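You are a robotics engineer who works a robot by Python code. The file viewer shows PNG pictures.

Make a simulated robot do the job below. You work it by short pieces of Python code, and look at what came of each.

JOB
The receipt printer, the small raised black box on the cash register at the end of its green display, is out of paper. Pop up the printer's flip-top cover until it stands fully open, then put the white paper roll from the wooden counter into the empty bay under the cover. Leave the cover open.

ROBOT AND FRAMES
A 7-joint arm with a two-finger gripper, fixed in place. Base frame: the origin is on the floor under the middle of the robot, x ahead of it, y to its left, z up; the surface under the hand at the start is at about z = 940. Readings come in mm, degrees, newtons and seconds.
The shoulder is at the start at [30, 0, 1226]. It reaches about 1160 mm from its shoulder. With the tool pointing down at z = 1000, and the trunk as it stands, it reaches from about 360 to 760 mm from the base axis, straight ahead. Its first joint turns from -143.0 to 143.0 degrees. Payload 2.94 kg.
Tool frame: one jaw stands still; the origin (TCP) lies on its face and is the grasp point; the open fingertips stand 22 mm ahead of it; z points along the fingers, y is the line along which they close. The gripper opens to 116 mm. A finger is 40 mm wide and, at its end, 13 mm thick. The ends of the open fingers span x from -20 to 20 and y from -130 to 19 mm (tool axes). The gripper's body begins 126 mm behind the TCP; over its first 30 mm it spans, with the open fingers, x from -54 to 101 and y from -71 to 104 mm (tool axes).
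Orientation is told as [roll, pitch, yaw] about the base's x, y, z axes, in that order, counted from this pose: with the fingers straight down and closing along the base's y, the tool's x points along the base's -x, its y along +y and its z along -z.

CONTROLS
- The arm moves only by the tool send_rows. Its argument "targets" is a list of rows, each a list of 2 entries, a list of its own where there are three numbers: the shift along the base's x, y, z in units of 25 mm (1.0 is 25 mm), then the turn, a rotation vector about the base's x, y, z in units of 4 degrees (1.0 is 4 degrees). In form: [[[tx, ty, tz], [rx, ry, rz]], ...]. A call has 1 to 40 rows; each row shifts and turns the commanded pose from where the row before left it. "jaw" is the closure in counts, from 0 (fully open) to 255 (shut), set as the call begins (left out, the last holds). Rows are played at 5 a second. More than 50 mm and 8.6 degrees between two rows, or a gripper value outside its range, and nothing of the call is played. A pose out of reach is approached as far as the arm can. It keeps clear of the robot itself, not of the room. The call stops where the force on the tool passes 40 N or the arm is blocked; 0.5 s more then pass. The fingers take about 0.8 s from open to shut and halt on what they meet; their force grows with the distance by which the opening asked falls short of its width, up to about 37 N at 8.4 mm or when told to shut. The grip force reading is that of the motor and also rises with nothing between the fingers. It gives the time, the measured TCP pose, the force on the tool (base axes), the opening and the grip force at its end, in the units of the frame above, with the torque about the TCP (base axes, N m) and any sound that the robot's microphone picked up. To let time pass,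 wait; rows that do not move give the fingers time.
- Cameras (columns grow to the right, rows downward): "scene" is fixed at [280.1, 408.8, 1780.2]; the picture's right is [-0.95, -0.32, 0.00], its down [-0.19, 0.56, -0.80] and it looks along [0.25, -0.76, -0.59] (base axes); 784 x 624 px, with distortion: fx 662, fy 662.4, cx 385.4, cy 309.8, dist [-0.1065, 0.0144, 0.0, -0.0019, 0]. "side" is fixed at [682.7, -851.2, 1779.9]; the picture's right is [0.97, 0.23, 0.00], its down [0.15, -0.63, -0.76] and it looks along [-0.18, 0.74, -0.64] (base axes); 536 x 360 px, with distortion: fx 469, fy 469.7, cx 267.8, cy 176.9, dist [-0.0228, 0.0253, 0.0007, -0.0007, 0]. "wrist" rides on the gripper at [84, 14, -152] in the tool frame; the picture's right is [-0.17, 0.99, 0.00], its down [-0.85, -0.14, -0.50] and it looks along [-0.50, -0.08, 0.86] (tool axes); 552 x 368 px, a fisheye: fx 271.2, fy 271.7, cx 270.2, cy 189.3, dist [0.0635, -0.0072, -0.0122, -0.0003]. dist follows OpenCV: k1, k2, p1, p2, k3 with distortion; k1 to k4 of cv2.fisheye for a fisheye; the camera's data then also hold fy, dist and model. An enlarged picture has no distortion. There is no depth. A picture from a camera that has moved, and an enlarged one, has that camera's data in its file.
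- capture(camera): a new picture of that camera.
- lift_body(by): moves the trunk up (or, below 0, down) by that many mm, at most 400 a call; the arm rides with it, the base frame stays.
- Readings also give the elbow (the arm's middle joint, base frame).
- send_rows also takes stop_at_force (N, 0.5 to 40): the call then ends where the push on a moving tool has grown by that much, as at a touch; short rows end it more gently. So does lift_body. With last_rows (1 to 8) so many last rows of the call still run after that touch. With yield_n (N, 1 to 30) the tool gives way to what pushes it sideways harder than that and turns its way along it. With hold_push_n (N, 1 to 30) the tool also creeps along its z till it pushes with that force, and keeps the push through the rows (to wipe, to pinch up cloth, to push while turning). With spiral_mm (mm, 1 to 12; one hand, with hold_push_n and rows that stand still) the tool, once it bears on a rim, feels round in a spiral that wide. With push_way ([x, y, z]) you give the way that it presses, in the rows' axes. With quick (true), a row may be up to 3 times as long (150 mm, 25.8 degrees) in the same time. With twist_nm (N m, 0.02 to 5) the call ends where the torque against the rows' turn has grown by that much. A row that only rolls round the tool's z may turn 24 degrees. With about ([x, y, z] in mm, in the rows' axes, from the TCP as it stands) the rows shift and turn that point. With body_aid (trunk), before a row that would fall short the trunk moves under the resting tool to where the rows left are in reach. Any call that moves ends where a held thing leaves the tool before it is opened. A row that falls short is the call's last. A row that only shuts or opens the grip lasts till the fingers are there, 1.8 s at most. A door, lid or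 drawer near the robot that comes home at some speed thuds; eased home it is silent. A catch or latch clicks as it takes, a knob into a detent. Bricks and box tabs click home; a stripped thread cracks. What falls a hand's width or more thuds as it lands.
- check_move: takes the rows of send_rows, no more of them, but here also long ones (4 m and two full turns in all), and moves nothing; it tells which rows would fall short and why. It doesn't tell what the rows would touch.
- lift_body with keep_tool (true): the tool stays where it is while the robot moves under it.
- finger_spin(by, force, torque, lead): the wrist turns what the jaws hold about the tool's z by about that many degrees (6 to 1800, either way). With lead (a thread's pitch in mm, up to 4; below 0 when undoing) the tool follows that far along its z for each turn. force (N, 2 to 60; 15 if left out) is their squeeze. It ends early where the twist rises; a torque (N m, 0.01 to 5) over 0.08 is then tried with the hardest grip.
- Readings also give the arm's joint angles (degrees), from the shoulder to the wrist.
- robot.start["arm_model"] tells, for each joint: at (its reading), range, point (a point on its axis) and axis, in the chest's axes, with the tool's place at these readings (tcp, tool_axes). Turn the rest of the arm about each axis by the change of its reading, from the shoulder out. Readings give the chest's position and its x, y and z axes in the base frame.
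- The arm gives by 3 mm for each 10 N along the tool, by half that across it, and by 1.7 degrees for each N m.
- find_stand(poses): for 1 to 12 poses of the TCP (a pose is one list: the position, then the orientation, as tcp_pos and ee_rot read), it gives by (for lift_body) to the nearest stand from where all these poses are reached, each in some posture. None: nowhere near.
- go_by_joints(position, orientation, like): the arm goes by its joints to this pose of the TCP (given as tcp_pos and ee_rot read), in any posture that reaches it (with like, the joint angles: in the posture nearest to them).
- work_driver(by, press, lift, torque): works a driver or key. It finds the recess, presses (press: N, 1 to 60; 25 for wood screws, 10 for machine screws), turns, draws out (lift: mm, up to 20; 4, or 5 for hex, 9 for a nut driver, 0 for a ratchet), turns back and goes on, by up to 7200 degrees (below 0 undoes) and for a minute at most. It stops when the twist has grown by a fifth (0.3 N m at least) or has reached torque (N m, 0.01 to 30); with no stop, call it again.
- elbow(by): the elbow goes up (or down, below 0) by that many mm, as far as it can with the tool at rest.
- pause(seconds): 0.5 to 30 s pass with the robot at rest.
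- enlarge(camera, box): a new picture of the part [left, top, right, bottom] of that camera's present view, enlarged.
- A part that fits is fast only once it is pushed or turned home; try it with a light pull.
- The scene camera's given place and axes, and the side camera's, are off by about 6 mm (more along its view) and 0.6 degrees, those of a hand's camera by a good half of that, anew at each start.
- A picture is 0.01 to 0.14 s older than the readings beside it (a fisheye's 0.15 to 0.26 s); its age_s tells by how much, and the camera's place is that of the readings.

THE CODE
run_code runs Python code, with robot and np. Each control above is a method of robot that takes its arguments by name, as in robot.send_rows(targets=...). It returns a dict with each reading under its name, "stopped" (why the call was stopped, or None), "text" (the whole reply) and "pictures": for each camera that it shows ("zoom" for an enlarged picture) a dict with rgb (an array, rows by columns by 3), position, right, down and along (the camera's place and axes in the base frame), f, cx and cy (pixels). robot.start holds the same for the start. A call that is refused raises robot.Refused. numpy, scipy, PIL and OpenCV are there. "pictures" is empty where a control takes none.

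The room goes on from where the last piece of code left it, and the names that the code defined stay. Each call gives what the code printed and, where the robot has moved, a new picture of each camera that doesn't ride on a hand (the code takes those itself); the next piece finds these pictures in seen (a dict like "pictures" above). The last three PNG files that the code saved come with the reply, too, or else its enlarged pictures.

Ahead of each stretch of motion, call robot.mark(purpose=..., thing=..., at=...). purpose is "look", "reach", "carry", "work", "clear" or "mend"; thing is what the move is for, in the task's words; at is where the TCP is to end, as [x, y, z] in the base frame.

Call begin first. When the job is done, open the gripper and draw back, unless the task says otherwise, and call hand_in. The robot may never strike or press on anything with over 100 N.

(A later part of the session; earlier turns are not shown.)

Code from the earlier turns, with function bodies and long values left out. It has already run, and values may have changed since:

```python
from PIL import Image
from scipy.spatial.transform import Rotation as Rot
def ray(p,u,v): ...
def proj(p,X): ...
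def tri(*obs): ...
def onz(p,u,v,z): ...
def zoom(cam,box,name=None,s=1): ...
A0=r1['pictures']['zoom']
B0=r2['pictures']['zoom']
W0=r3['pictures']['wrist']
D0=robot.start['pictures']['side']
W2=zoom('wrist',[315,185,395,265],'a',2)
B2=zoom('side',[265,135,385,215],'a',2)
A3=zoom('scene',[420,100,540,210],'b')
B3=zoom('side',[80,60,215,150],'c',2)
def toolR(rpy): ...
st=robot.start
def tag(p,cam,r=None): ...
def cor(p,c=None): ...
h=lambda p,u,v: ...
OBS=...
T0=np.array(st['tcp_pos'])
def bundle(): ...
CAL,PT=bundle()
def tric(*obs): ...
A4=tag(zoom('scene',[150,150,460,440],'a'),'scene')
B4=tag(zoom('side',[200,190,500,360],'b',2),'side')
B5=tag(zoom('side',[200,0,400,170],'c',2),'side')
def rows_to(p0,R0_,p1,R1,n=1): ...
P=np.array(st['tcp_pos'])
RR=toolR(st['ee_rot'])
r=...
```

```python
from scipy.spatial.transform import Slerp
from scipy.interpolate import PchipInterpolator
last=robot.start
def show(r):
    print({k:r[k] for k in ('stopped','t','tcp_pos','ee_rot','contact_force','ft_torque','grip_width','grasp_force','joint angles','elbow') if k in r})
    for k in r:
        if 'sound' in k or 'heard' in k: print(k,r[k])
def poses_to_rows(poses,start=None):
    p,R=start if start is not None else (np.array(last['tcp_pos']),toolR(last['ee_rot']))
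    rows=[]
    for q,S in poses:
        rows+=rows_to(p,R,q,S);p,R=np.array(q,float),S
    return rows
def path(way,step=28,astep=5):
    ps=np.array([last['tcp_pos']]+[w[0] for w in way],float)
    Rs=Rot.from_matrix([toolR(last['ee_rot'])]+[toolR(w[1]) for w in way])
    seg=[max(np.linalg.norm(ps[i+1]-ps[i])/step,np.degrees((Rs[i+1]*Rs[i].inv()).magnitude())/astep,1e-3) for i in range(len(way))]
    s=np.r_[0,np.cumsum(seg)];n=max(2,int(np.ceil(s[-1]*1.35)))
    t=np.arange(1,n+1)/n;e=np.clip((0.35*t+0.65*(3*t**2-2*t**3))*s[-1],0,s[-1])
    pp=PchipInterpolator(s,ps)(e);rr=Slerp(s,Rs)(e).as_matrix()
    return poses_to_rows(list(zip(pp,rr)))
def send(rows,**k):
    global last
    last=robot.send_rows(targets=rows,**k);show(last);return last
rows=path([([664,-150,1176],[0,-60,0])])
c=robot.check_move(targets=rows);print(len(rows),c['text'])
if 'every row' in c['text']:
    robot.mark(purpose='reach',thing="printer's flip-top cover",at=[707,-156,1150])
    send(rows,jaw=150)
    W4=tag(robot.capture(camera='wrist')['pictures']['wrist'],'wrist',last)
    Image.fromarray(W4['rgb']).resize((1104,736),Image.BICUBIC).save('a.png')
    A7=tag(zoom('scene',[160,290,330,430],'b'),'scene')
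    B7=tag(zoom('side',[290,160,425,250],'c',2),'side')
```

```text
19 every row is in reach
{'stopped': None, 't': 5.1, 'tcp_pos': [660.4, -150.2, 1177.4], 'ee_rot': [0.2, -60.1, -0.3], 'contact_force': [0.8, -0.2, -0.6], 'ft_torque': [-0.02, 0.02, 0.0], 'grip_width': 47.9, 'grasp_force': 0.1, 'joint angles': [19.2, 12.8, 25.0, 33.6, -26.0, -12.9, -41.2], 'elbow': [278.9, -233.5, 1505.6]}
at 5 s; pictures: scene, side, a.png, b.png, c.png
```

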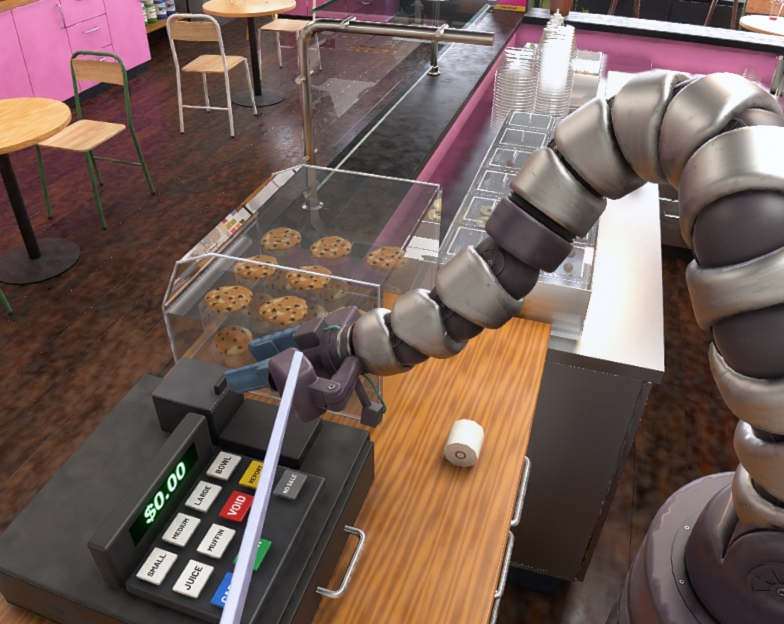

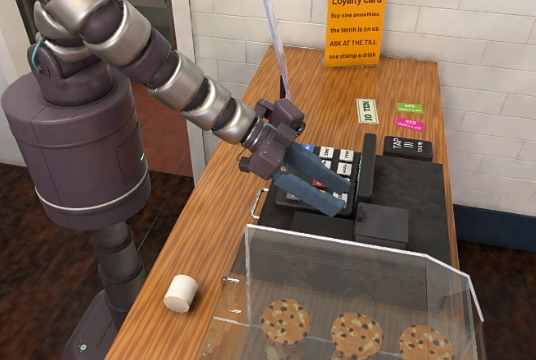

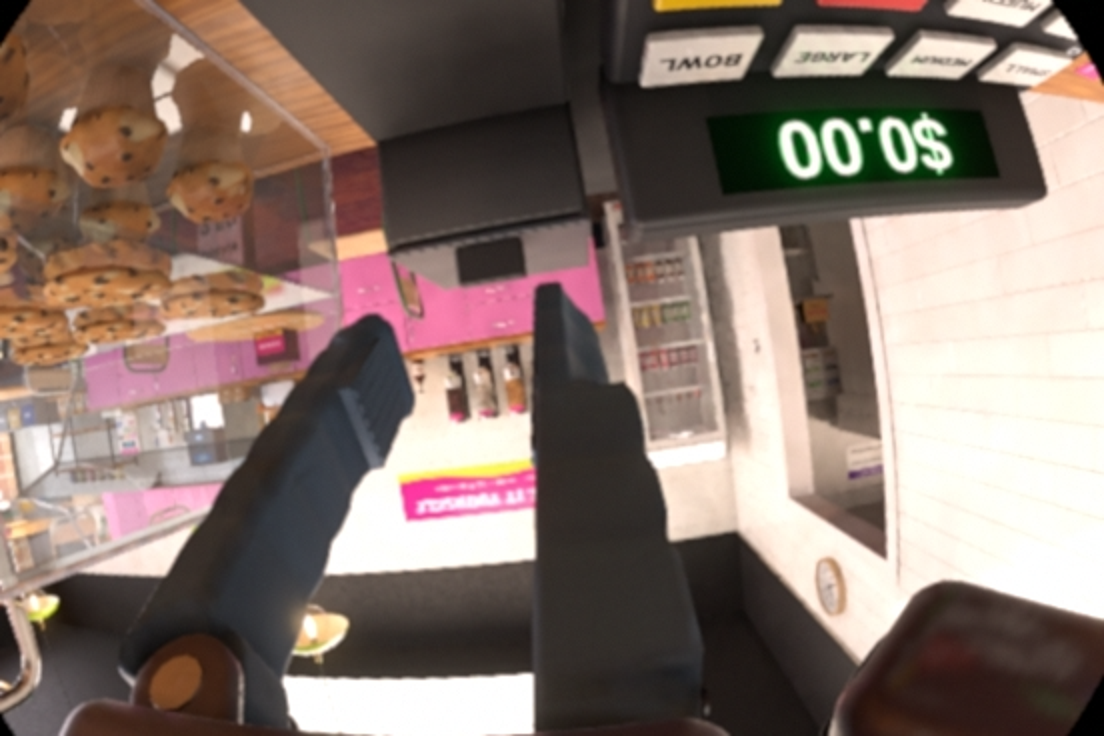

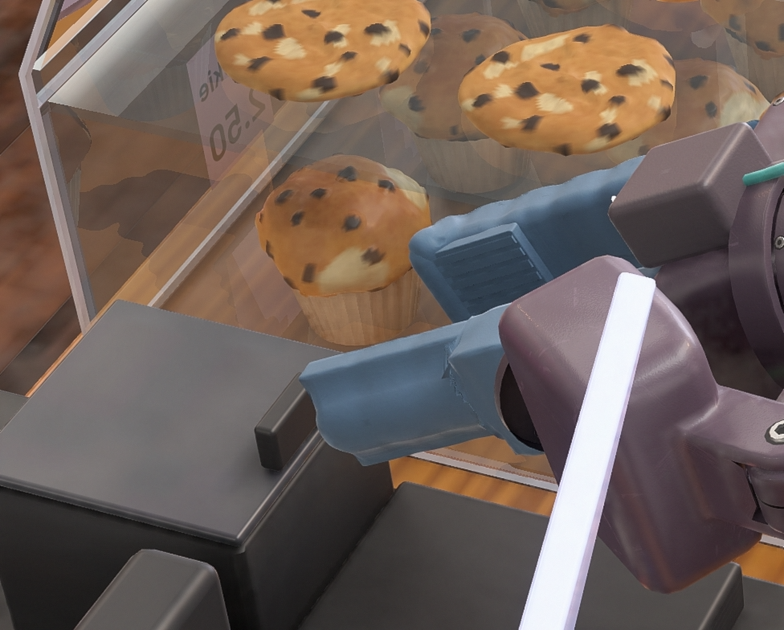

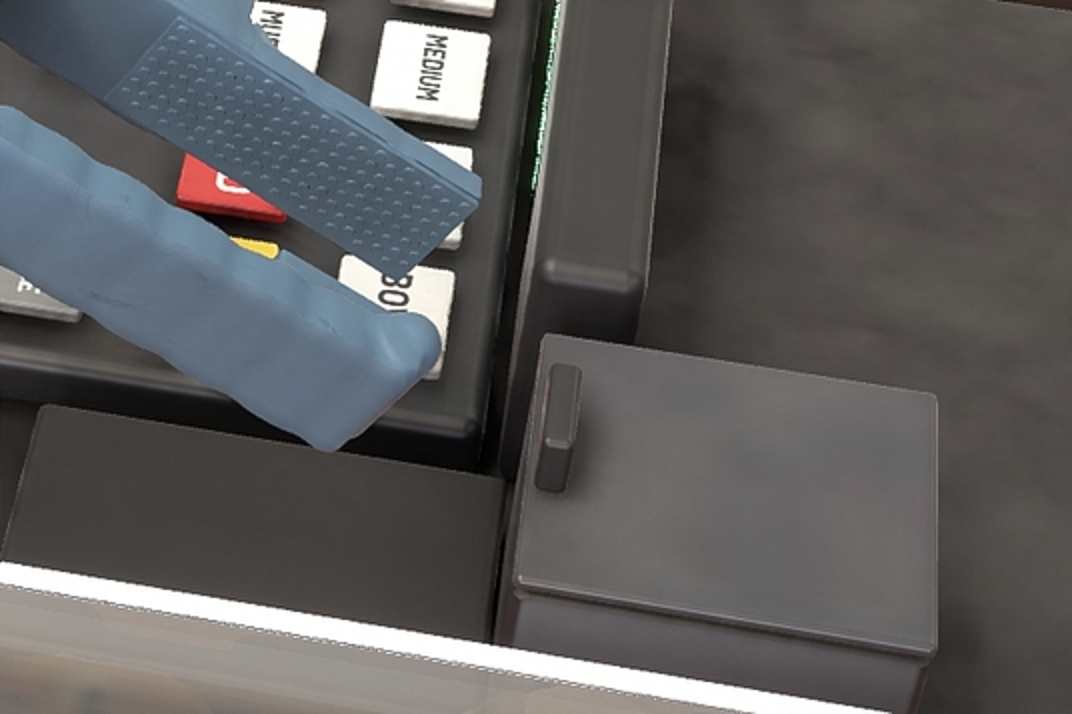

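```python
rc=robot.capture(camera='wrist');show(rc)
W5=tag(zoom('wrist',[160,80,320,240],'a',2),'wrist',last)
W6=tag(zoom('wrist',[310,0,450,110],'b',2),'wrist',last)
T1=np.array(last['tcp_pos']);R1=toolR(last['ee_rot'])
def totool(X,T=None,R=None): return ((R1 if R is None else R).T@(np.array(X)-(T1 if T is None else T))).round(1)
def onplane_tool(p,u,v,ax,val,T=None,R=None):
    T=T1 if T is None else T;R=R1 if R is None else R
    o,d=ray(cor(p),u,v);o=R.T@(o-T);d=R.T@d
    return (o+d*(val-o[ax])/d[ax]).round(1)
for uv in ((480,203),(397,279),(180,17),(106,100)): print('fixed pad',onplane_tool(*h(B7,*uv),1,0))
print('fixed tip top outer',totool(tric((A7,300,378),h(B7,481,180))[0]),totool(tric((A7,309,363),h(B7,480,200))[0]))
print('moving pad rear top',tric((A7,515,224),h(B7,283,250)),totool(tric((A7,515,224),h(B7,283,250))[0]))
print('moving lip top',tric((A7,425,245),h(B7,417,335)),totool(tric((A7,425,245),h(B7,417,335))[0]))
for n in ('cFL','cFR','cBL','cBR','tFL','tFR'): print(n,(proj(cor(W5),PT[n])*2+.5).round(0))
```

```text
{'stopped': None}
fixed pad [-15.2  -0.   20.8]
fixed pad [18.5  0.  20.2]
fixed pad [-15.1   0.  -67.5]
fixed pad [ 18.3   0.  -67.3]
fixed tip top outer [-15.8   7.2  19.6] [-15.9   0.2  20.4]
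moving pad rear top (array([ 642.9, -205.4, 1204.2]), [0.5, 0.5]) [-14.7 -55.2 -28.5]
moving lip top (array([ 676.2, -206.5, 1185.6]), [0.1, 0.1]) [-15.1 -56.3   9.7]
cFL [[910. 261.]]
cFR [[240. 372.]]
cBL [[919. 408.]]
cBR [[450. 478.]]
tFL [[703. 443.]]
tFR [[487. 476.]]
at 5 s; pictures: a.png, b.png
```

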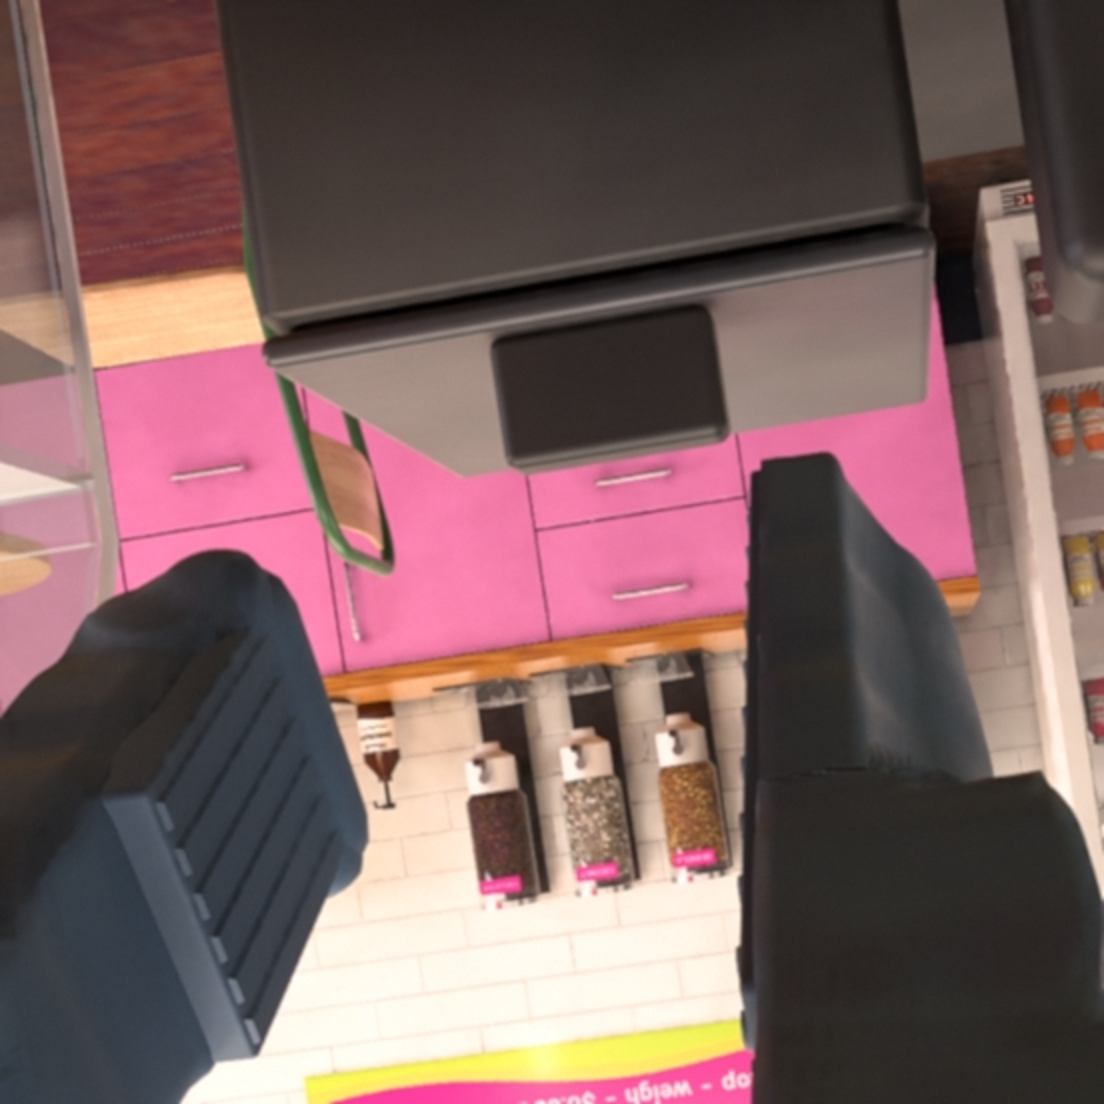

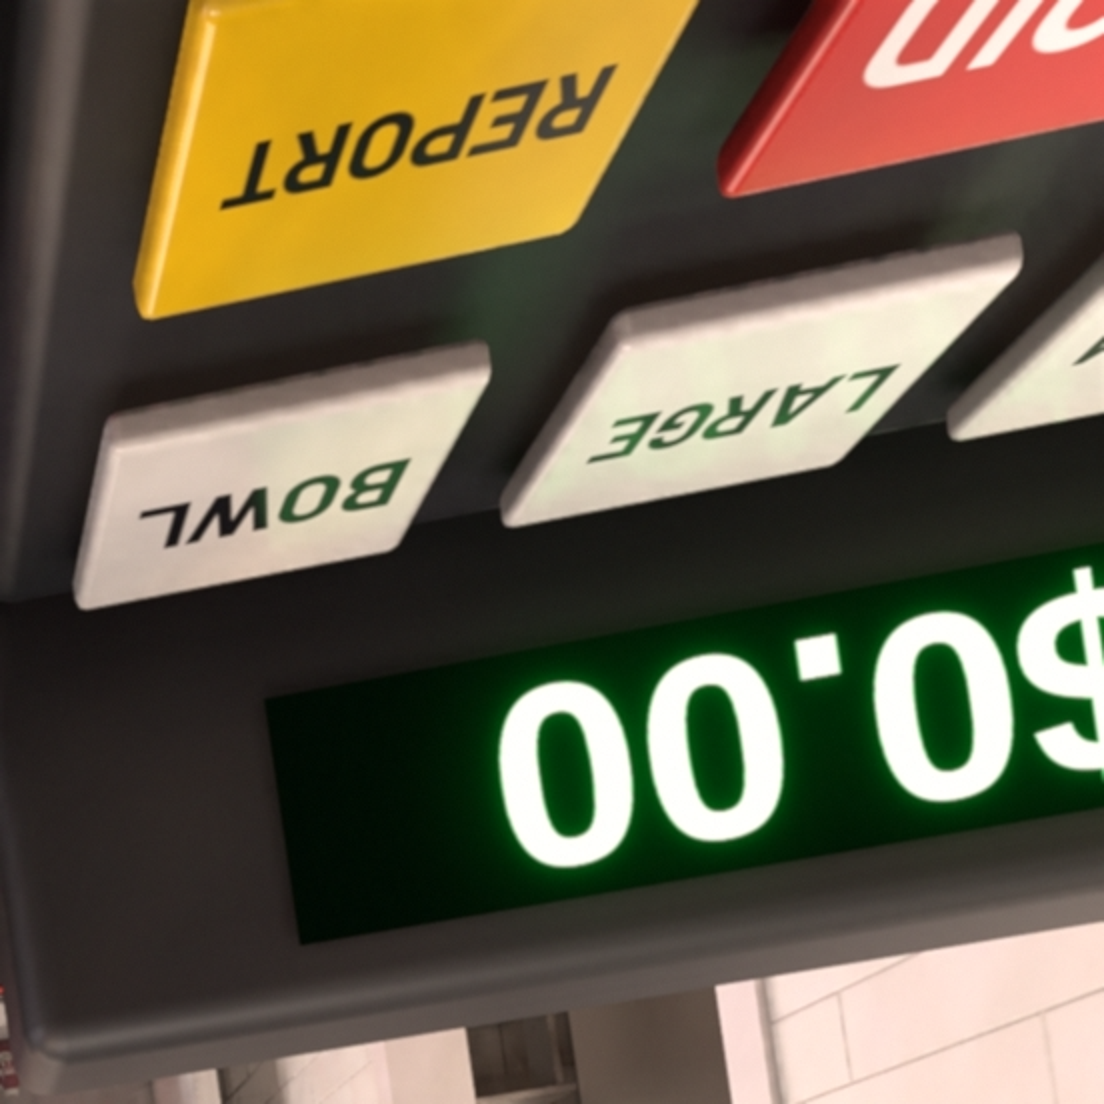

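```python
for n,uv in dict(cFL=(927,248),cFR=(272,360),cBL=(921,401),cBR=(468,474),tFL=(721,430),tFR=(515,463)).items(): OBS[n].append(h(W5,*uv))
OBS['bowl'].append(h(W6,268,501))
KN=[(T0+toolR(st['ee_rot'])@[0,0,21],h(B3,722.5,367),1.5),(T0+[0,7,-21],(A3,295.5,576),1.5),
    (T1+R1@[0,0,21],h(B7,438.5,241),1.),(T1+R1@[0,7,21],(A7,331,421),1.5),(T1+R1@[17,0,21],h(W5,752,474),1.)]
CAL,PT=bundle()
for n in PT: print(n,tric(*OBS[n]))
for uv in ((480,203),(397,279),(180,17),(106,100)): print('fixed pad',onplane_tool(*h(B7,*uv),1,0))
for nm,uv,x in (('pad rear',(150,795),14),('pad front',(250,635),14),('lip',(225,552),18),('lip in',(280,590),16),('back tip',(90,620),18),('fixed tip',(755,470),17),('fixed tip out',(830,456),17),('fixed step',(1040,772),20)):
    print(nm,onplane_tool(*h(W5,*uv),0,x))
print('pad rear far',onplane_tool(*h(W5,255,1055),0,-14),onplane_tool(*h(W5,342,850),0,-14))
print('pivot',onplane_tool(*h(W4,178,683),0,22))
Ra=toolR(st['ee_rot'])
print('open pivot',onplane_tool(W0,87,342,0,22,T0,Ra),'open lip',onplane_tool(W0,96,185,0,18,T0,Ra))
```

```text
cost 28.786707135939064
[[-2.15  5.49  4.84  0.18  0.62  0.01]
 [ 4.21  0.23  0.79 -0.1  -0.15 -0.22]
 [-2.06 -2.71 -2.9  -0.09 -0.19 -0.11]]
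bowl (array([ 668.8,  -77.8, 1075.2]), [0.1, 0.3, 0.4, 0.2])
small (array([ 668.3,   86.9, 1075.5]), [0.2, 0.3, 0.2])
juice (array([ 618.2,   86.5, 1075.8]), [0.0, 0.3, 0.3])
nosale (array([ 568.7,  -78.1, 1075.9]), [0.1, 0.4, 0.3])
muffin (array([ 618.2,   31.7, 1075.9]), [0.1, 0.1, 0.1])
cFL (array([ 709.3, -127.2, 1120.4]), [0.1, 0.4, 0.7, 0.3])
cFR (array([ 710.7, -215.1, 1119.7]), [0.2, 0.9, 0.5, 0.7])
cBL (array([ 808.1, -126.4, 1120.6]), [0.3, 1.1, 0.5, 1.1])
cBR (array([ 809.4, -214.2, 1119.4]), [0.3, 0.5, 0.5, 0.6])
tFR (array([ 712.1, -185. , 1138. ]), [0.1, 0.7, 0.6, 0.6])
tFL (array([ 711.8, -156.7, 1138.4]), [0.4, 0.3, 0.4, 0.2])
tBL (array([ 718.5, -156.7, 1138.9]), [0.2, 0.7, 0.6])
tBR (array([ 718.8, -184.9, 1138. ]), [0.3, 0.4, 0.3])
r++ (array([ 388.4, -294.6,  995.2]), [0.0, 0.0])
r-+ (array([ 371. , -294.6,  995.3]), [0.1, 0.1])
r+- (array([ 388.4, -348.5,  995.2]), [0.1, 0.1])
r-- (array([ 371.3, -348.7,  995.1]), [0.1, 0.1])
rc (array([ 378.9, -321.8,  968.4]), [0.6, 0.1, 0.6])
fixed pad [-17.9   0.   21.7]
fixed pad [15.8  0.  21.1]
fixed pad [-17.6   0.  -66.8]
fixed pad [ 16.    0.  -66.6]
pad rear [ 14.  -54.  -23.5]
pad front [ 14.  -53.4   7.8]
lip [ 18.  -58.7  22.1]
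lip in [ 16.  -51.   13.7]
back tip [ 18.  -69.4   8.6]
fixed tip [17.  -0.3 24.1]
fixed tip out [17.   7.9 24.7]
fixed step [ 20.   20.4 -50.3]
pad rear far [-14.  -53.1 -25.5] [-14.  -52.3   9.4]
pivot [  22.   -52.3 -120.4]
open pivot [  22.   -52.7 -122.2] open lip [  18.  -127.3   -0.8]
at 5 s; pictures: none, as the robot has not moved
```

```python
rows=path([([710.5,-153,1149.3],[0,-60,0])],step=8)
send(rows,stop_at_force=4)
W7=tag(zoom('wrist',[160,80,320,240],'a',2),'wrist',last)
A8=tag(zoom('scene',[170,335,290,430],'b'),'scene')
B8=tag(zoom('side',[315,175,420,245],'c',2),'side')
```

```text
{'stopped': None, 't': 8.1, 'tcp_pos': [712.9, -152.9, 1149.1], 'ee_rot': [0.1, -60.1, -0.2], 'contact_force': [-0.2, -0.5, 0.4], 'ft_torque': [-0.01, 0.0, 0.03], 'grip_width': 47.9, 'grasp_force': 0.1, 'joint angles': [7.9, 14.8, 29.2, 29.4, -30.1, -11.0, -36.9], 'elbow': [319.1, -216.8, 1476.9]}
at 8 s; pictures: scene, side, a.png, b.png, c.png
```

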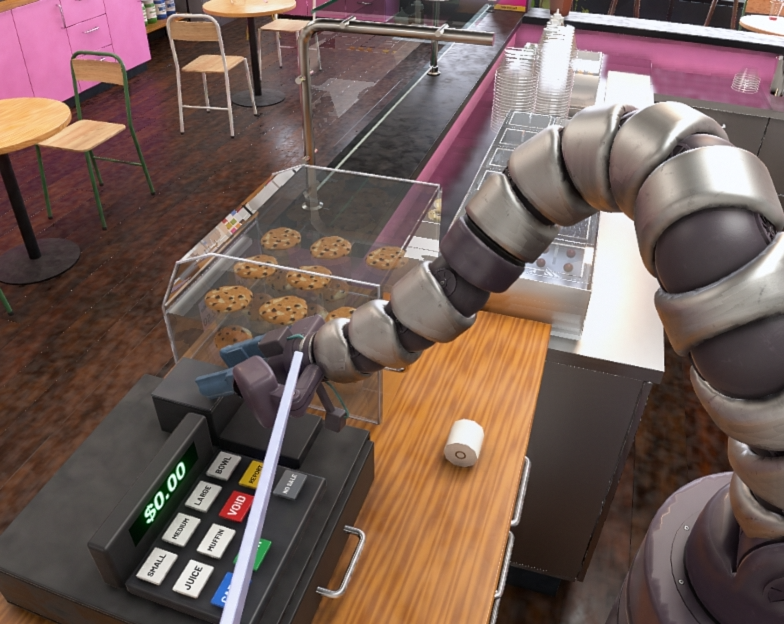

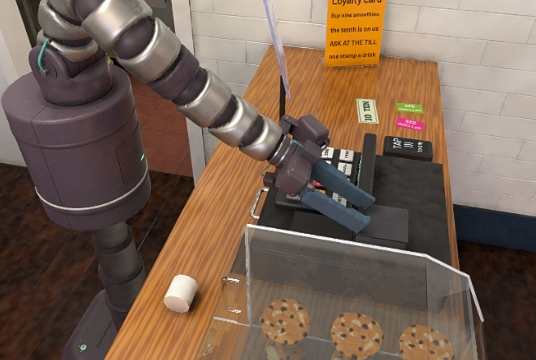

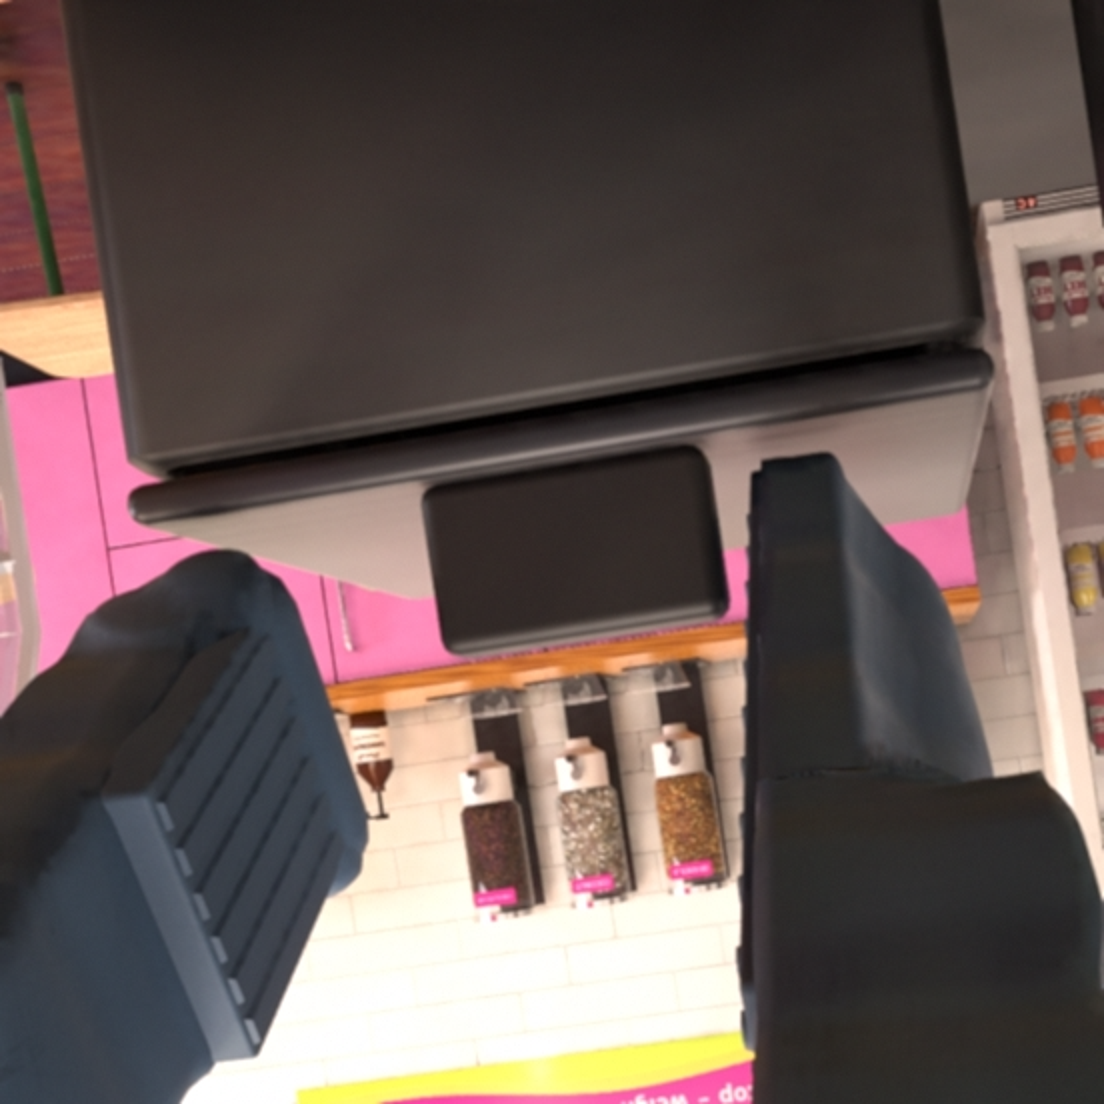

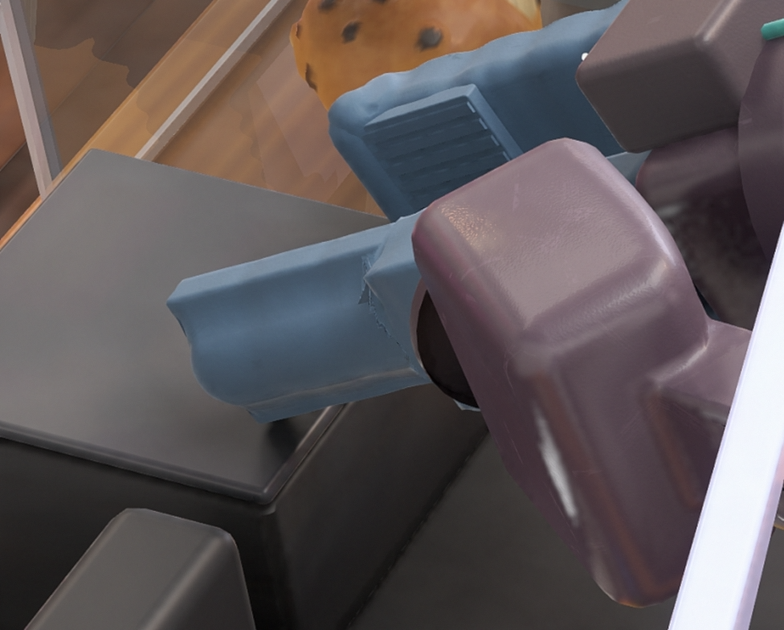

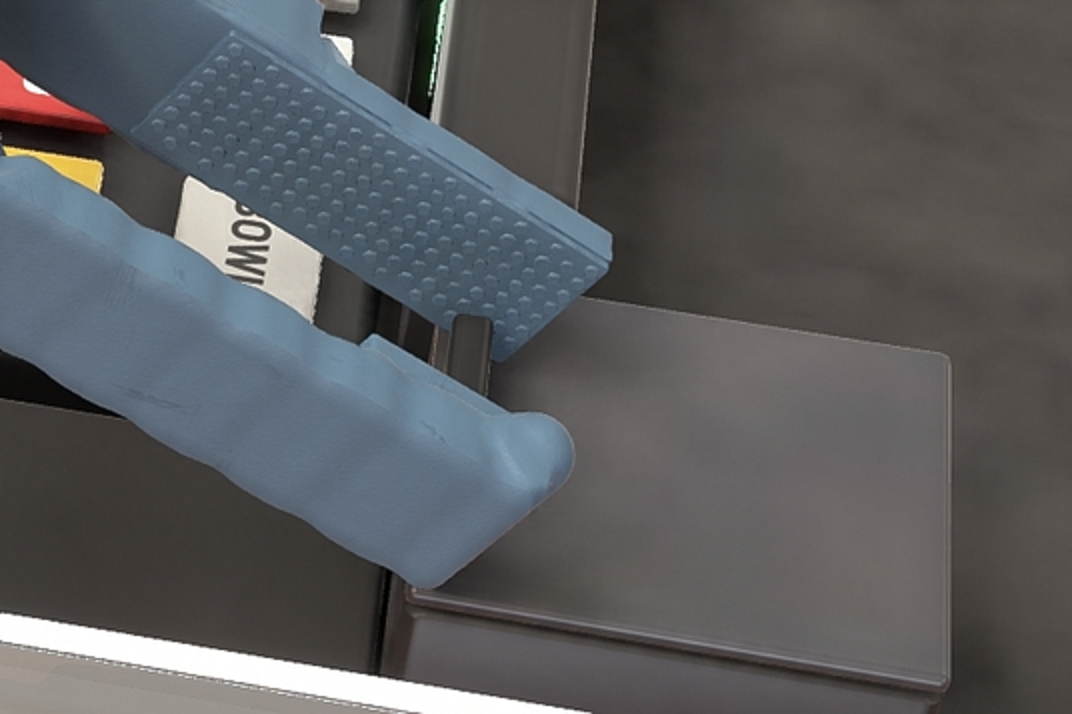

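```python
Z=[[0,0,0],[0,0,0]]
print(tric(h(W7,722,610),h(B8,455,318),(A0,322,213)))
send([[[0,-1.4/25,-.5/25],[0,0,0]]]*2+[Z]*3,jaw=200)
W7=tag(zoom('wrist',[160,80,320,240],'a',2),'wrist',last)
B8=tag(zoom('side',[315,175,420,245],'c',2),'side')
```

```text
(array([ 711.7, -157.6, 1138.8]), [1.1, 0.2, 1.1])
{'stopped': None, 't': 9.1, 'tcp_pos': [712.9, -154.7, 1148.5], 'ee_rot': [0.1, -60.1, -0.2], 'contact_force': [1.6, -0.8, -0.4], 'ft_torque': [0.0, -0.04, 0.06], 'grip_width': 29.6, 'grasp_force': 18.1, 'joint angles': [7.9, 14.9, 29.4, 29.3, -30.8, -10.9, -36.6], 'elbow': [318.8, -217.9, 1475.4]}
at 9 s; pictures: scene, side, a.png, c.png
```

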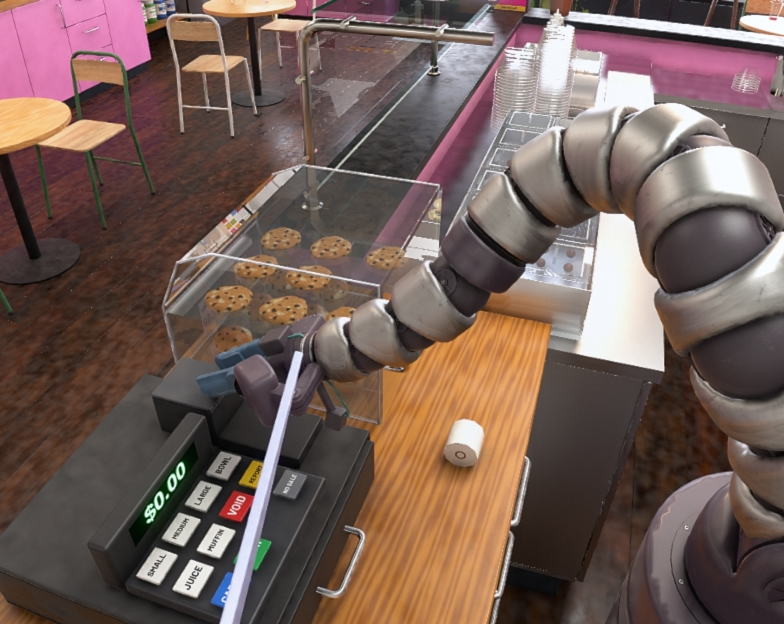

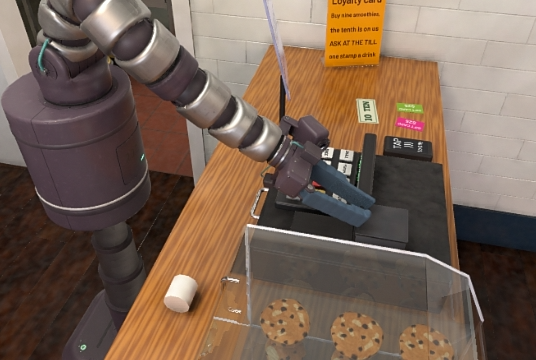

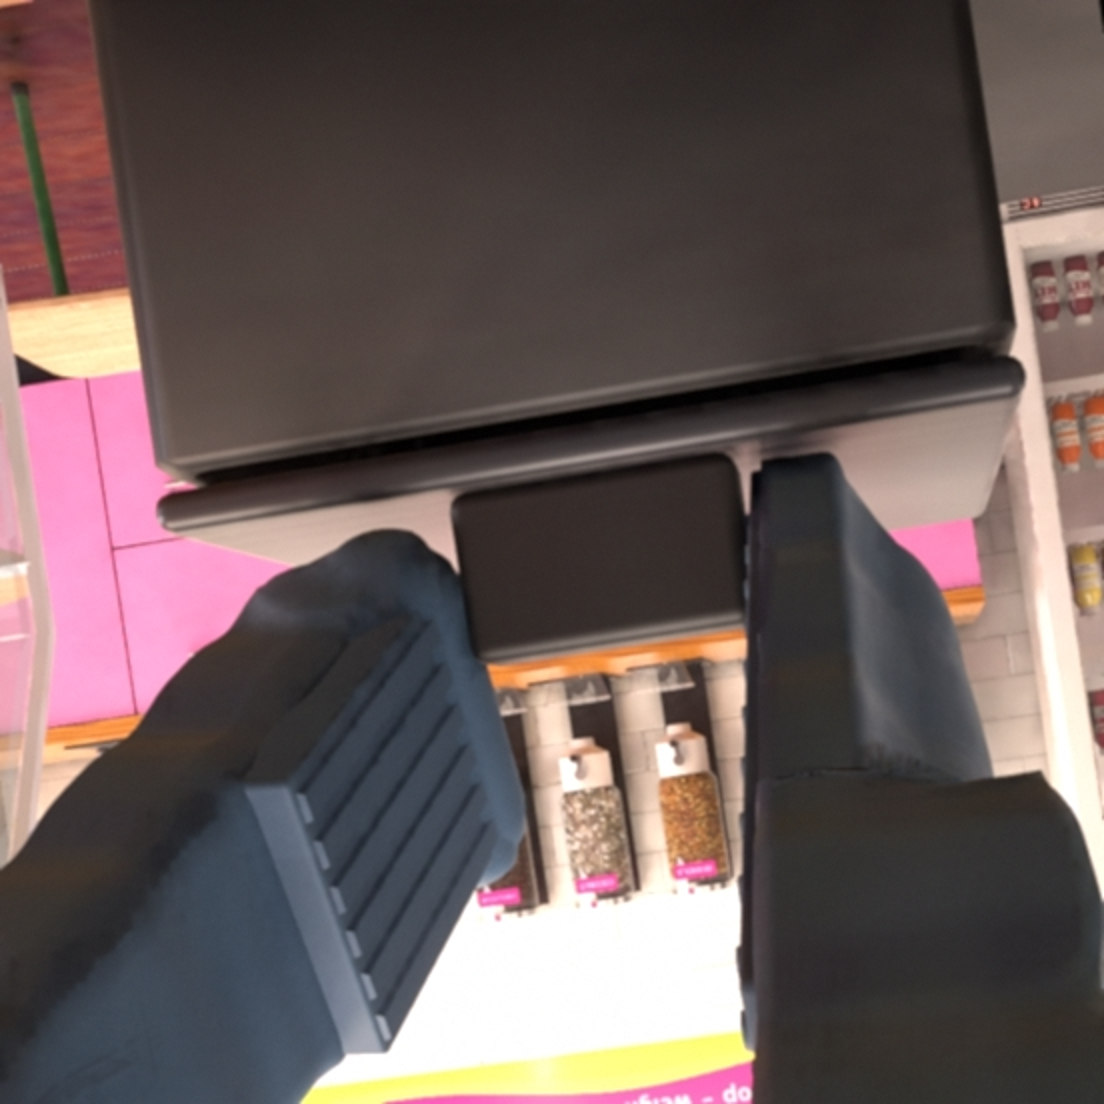

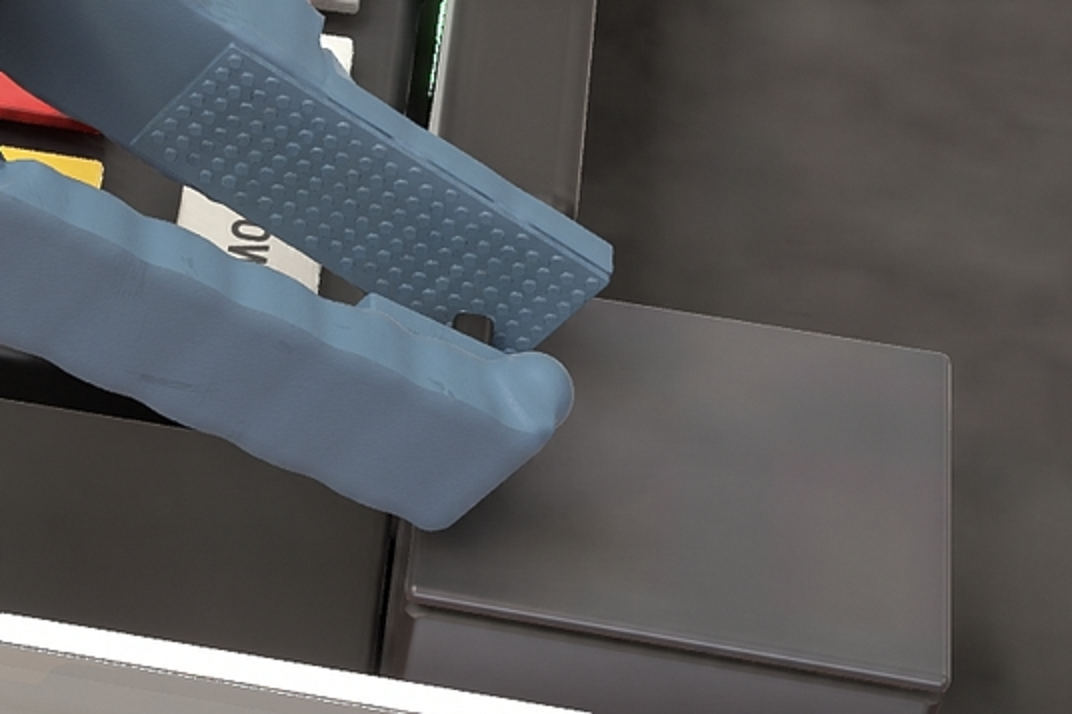

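```python
H=np.array([808.5,-154.7,1118.]);Q0=np.array([715.5,-154.7,1133.5])
Tg=np.array(last['tcp_pos']);Rg=toolR(last['ee_rot']);qt=Rg.T@(Q0-Tg);print(qt)
Ry=lambda a:Rot.from_euler('y',a,degrees=True).as_matrix()
def arc(th,dal):
    Q=H+Ry(th)@(Q0-H);R=Ry(dal)@Rg
    return Q-R@qt,R
full=[arc(t,min(t,42)) for t in np.arange(3,112,3)]
print(robot.check_move(targets=poses_to_rows(full))['text'])
poses=[arc(t,t) for t in np.arange(3,42.1,3)]
robot.mark(purpose='work',thing="printer's flip-top cover",at=poses[-1][0].round().tolist())
send(poses_to_rows(poses),stop_at_force=14)
print(poses[-1][0])
W8=tag(zoom('wrist',[150,30,330,210],'a',2),'wrist',last)
A9=tag(zoom('scene',[135,305,275,425],'b'),'scene')
B9=tag(zoom('side',[320,165,440,250],'c',2),'side')
```

```text
[ 1.17073910e+01 -7.90851872e-03  9.73123493e+00]
would fall short: row 30, 31, 32, 33, 34, 35, 36, 37 (row 30: the arm can't take that pose from this posture; short by 5.0 mm and 0.0 degrees; no clear posture reaches the last pose from here; it does with the tool turned by [10.0, -11.0, 3.0] degrees about the base axes; with body_aid the robot looks for a place from which the rows are in reach)
{'stopped': "stopped in row 13: the force on the tool changed by as much as was asked; the commanded pose now lies on the row's line, as far along as the tool got", 't': 12.4, 'tcp_pos': [744.9, -154.6, 1198.6], 'ee_rot': [0.5, -24.4, -0.2], 'contact_force': [0.9, -0.6, -2.0], 'ft_torque': [0.05, 0.01, 0.06], 'grip_width': 29.6, 'grasp_force': 18.9, 'joint angles': [6.4, 16.5, 7.4, 16.1, -1.8, 14.1, -18.6], 'elbow': [418.6, -114.5, 1589.0]}
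[ 757.86383818 -154.7        1204.63480314]
at 12 s; pictures: scene, side, a.png, b.png, c.png
```

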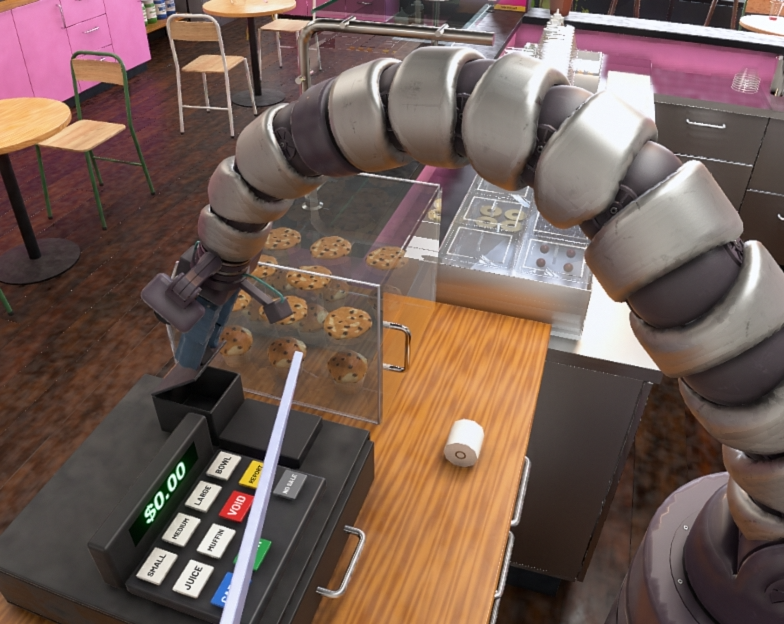

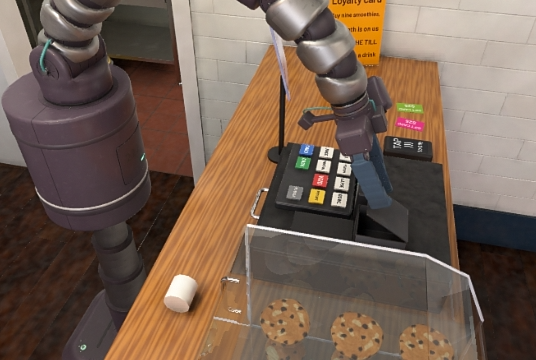

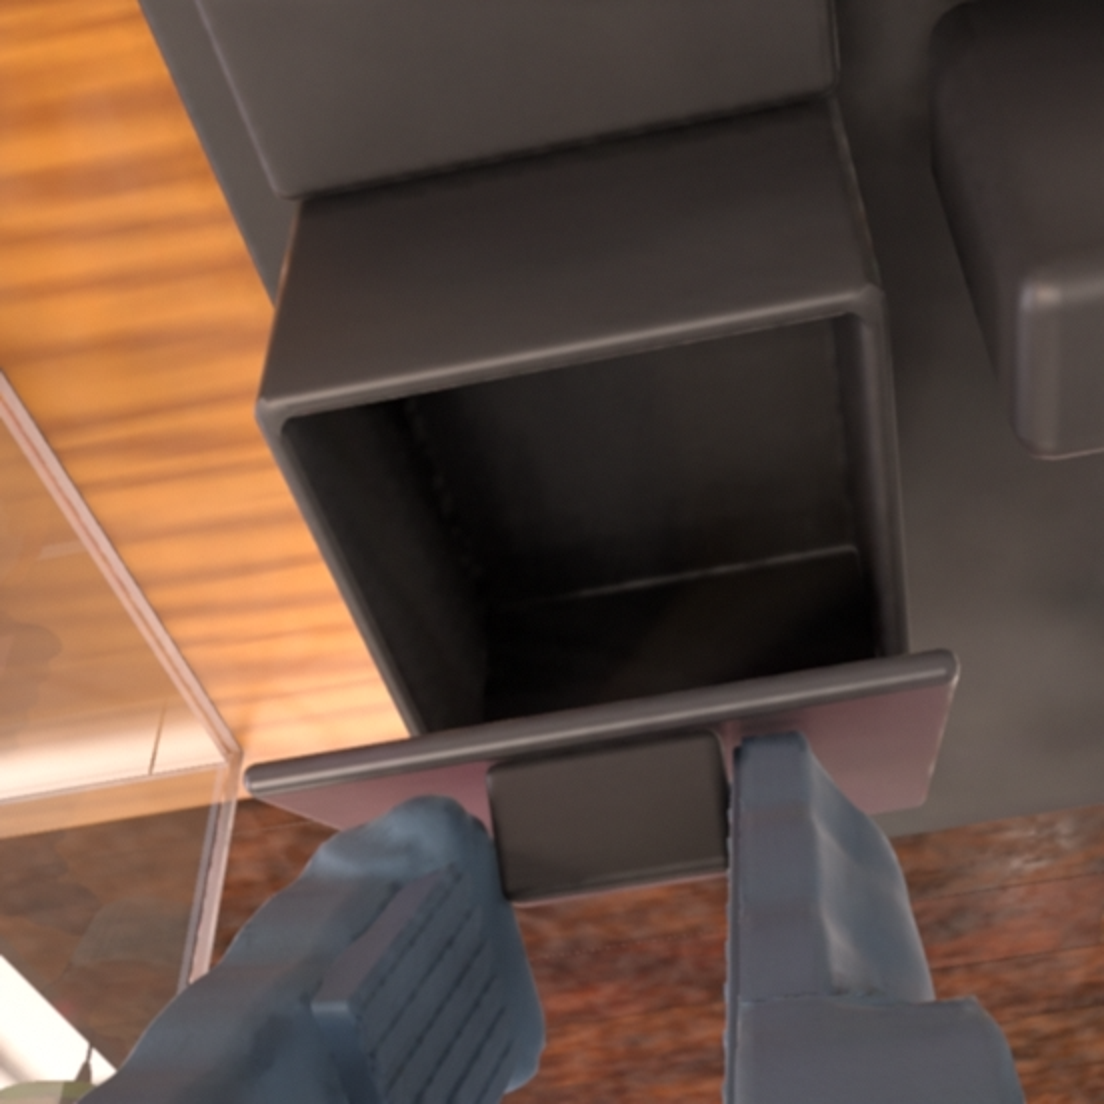

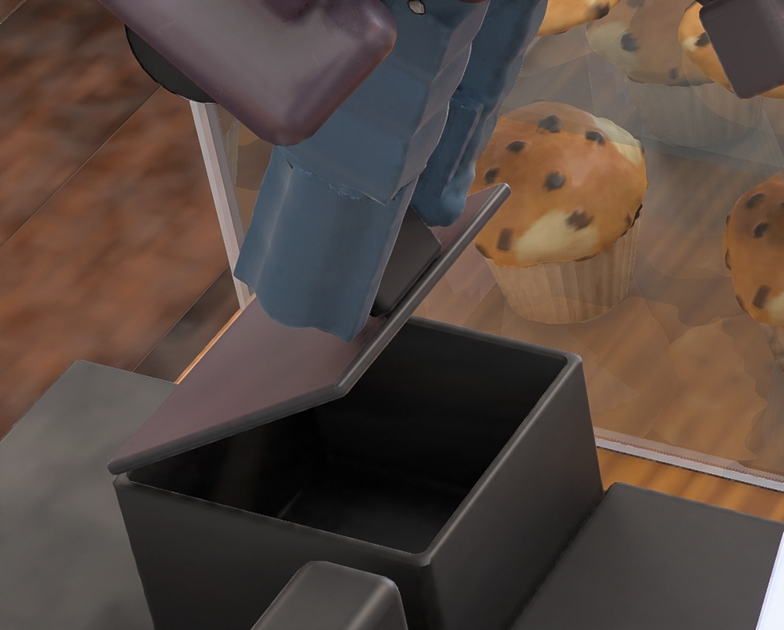

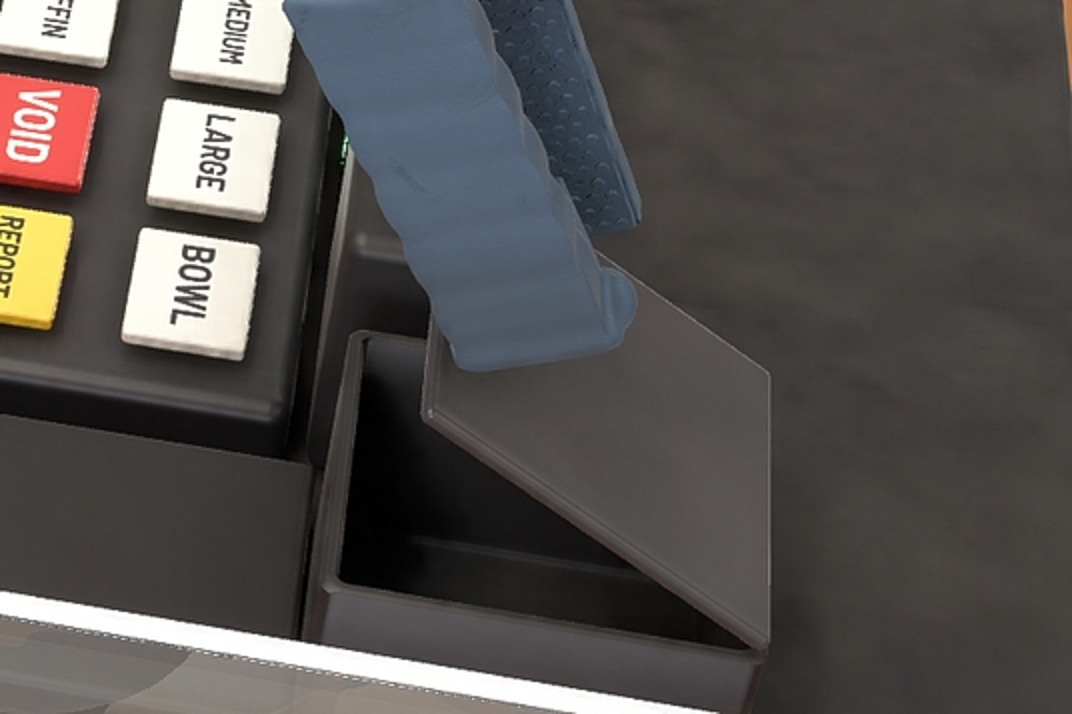

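```python
print(last['text'])
fr=tric((A9,503,186),h(B9,429,413),h(W8,253,785));fl=tric((A9,338,387),h(W8,950,670))
bl=tric((A9,110,466),h(B9,770,374),h(W8,922,803))
print(fr,fl,bl)
print('rim FL',tric((A9,424,560),h(B9,355,333),h(W8,876,293)),'rim FR',tric((A9,578,357),h(B9,328,587),h(W8,263,408)))
print('inner FL',tric((A9,420,553),h(B9,366,340),h(W8,857,314)),'inner FR',tric((A9,568,360),h(B9,339,580),h(W8,283,420)))
def ony(p,u,v,y,ax=1):
    o,d=ray(cor(p),u,v);return (o+d*(y-o[ax])/d[ax]).round(1)
print('BR',ony(*h(B9,768,640),-214.5),'before',ony(*h(B8,949,683),-214.5),'FR before',ony(*h(B8,411,593),-215))
print('floor back',ony(*h(W8,853,548),805.5,0),ony(*h(W8,600,591),805.5,0))
a0=(PT['cFL']+PT['cFR'])/2;a1=(fr[0]+fl[0])/2
for a in (a0,a1): d=a-H;print(np.hypot(d[0],d[2]),np.degrees(np.arctan2(d[2],-d[0])))
Qn=np.array(last['tcp_pos'])+toolR(last['ee_rot'])@qt
for a in (Q0,Qn): d=a-H;print(np.hypot(d[0],d[2]),np.degrees(np.arctan2(d[2],-d[0])))
```

```text
t: 12.4
tcp_pos: [744.9, -154.6, 1198.6]
ee_rot: [0.5, -24.4, -0.2]
contact_force: [0.9, -0.6, -2.0]
ft_torque: [0.05, 0.01, 0.06]
grip_width: 29.6
grasp_force: 18.9
joint angles: [6.4, 16.5, 7.4, 16.1, -1.8, 14.1, -18.6]
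elbow: [418.6, -114.5, 1589.0]
joints allow a turn about the tool's z of: [190.0, -150.0]
trunk travel left (down, up): [-404.0, 86.0]
chest position: [2.5, -0.6, 1310.2]
chest axes: [[1.0, 0.0002, -0.0024], [-0.0001, 1.0, 0.0007], [0.0024, -0.0007, 1.0]]
stopped in row 13: the force on the tool changed by as much as was asked; the commanded pose now lies on the row's line, as far along as the tool got
(array([ 726.7, -214.6, 1175.4]), [1.0, 0.7, 1.3]) (array([ 727.3, -127.9, 1174.8]), [1.1, 1.1]) (array([ 808.2, -127.1, 1122.3]), [1.5, 0.2, 1.6])
rim FL (array([ 711.5, -128.2, 1116. ]), [0.8, 1.2, 1.8]) rim FR (array([ 712.1, -214.4, 1115.8]), [1.3, 0.7, 1.7])
inner FL (array([ 714.2, -130.5, 1115.9]), [1.1, 1.0, 1.8]) inner FR (array([ 714.2, -212.2, 1116.1]), [1.5, 0.5, 1.8])
BR [ 808.  -214.5 1122.7] before [ 809.2 -214.5 1120.6] FR before [ 710.7 -215.  1120.9]
floor back [ 805.5 -131.7 1051.4] [ 805.5 -187.3 1051.2]
98.55242095094968 1.193832173955883
99.51210981584096 35.0156045306065
94.28281921962241 9.462322208025617
97.00374352427245 43.60501265803451
at 12 s; pictures: none, as the robot has not moved
```

```python
H=np.array([810.,-154.6,1119.7])
Rn=toolR(last['ee_rot']);Qn=np.array(last['tcp_pos'])+Rn@qt;th0=34.
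def arc2(th):
    return H+Ry(th-th0)@(Qn-H)-Rn@qt,Rn
print(robot.check_move(targets=poses_to_rows([arc2(t) for t in np.arange(37,120,3)]))['text'])
poses=[arc2(t) for t in np.arange(36.5,84.1,2.5)]
robot.mark(purpose='work',thing="printer's flip-top cover",at=poses[-1][0].round().tolist())
send(poses_to_rows(poses),stop_at_force=14)
print(poses[-1][0])
def looks():
    return (tag(zoom('wrist',[150,30,330,210],'a',2),'wrist',last),tag(zoom('scene',[105,295,255,425],'b'),'scene'),tag(zoom('side',[340,155,475,255],'c',2),'side'))
W9,A10,B10=looks()
```

```text
would fall short: row 27, 28 (row 27: the arm can't take that pose from this posture; short by 6.0 mm and 0.0 degrees; the last pose is in reach with the trunk moved by 50.0 mm; with body_aid the robot looks for a place from which the rows are in reach)
{'stopped': None, 't': 16.7, 'tcp_pos': [818.2, -155.1, 1230.5], 'ee_rot': [0.0, -24.6, 0.0], 'contact_force': [0.3, -2.5, -0.2], 'ft_torque': [-0.03, 0.11, 0.02], 'grip_width': 29.6, 'grasp_force': 18.6, 'joint angles': [4.2, 21.4, 6.4, 6.9, 1.6, 21.3, -17.1], 'elbow': [473.2, -99.7, 1551.2]}
[ 820.47445704 -154.6        1230.26630042]
at 17 s; pictures: scene, side, a.png, b.png, c.png
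```

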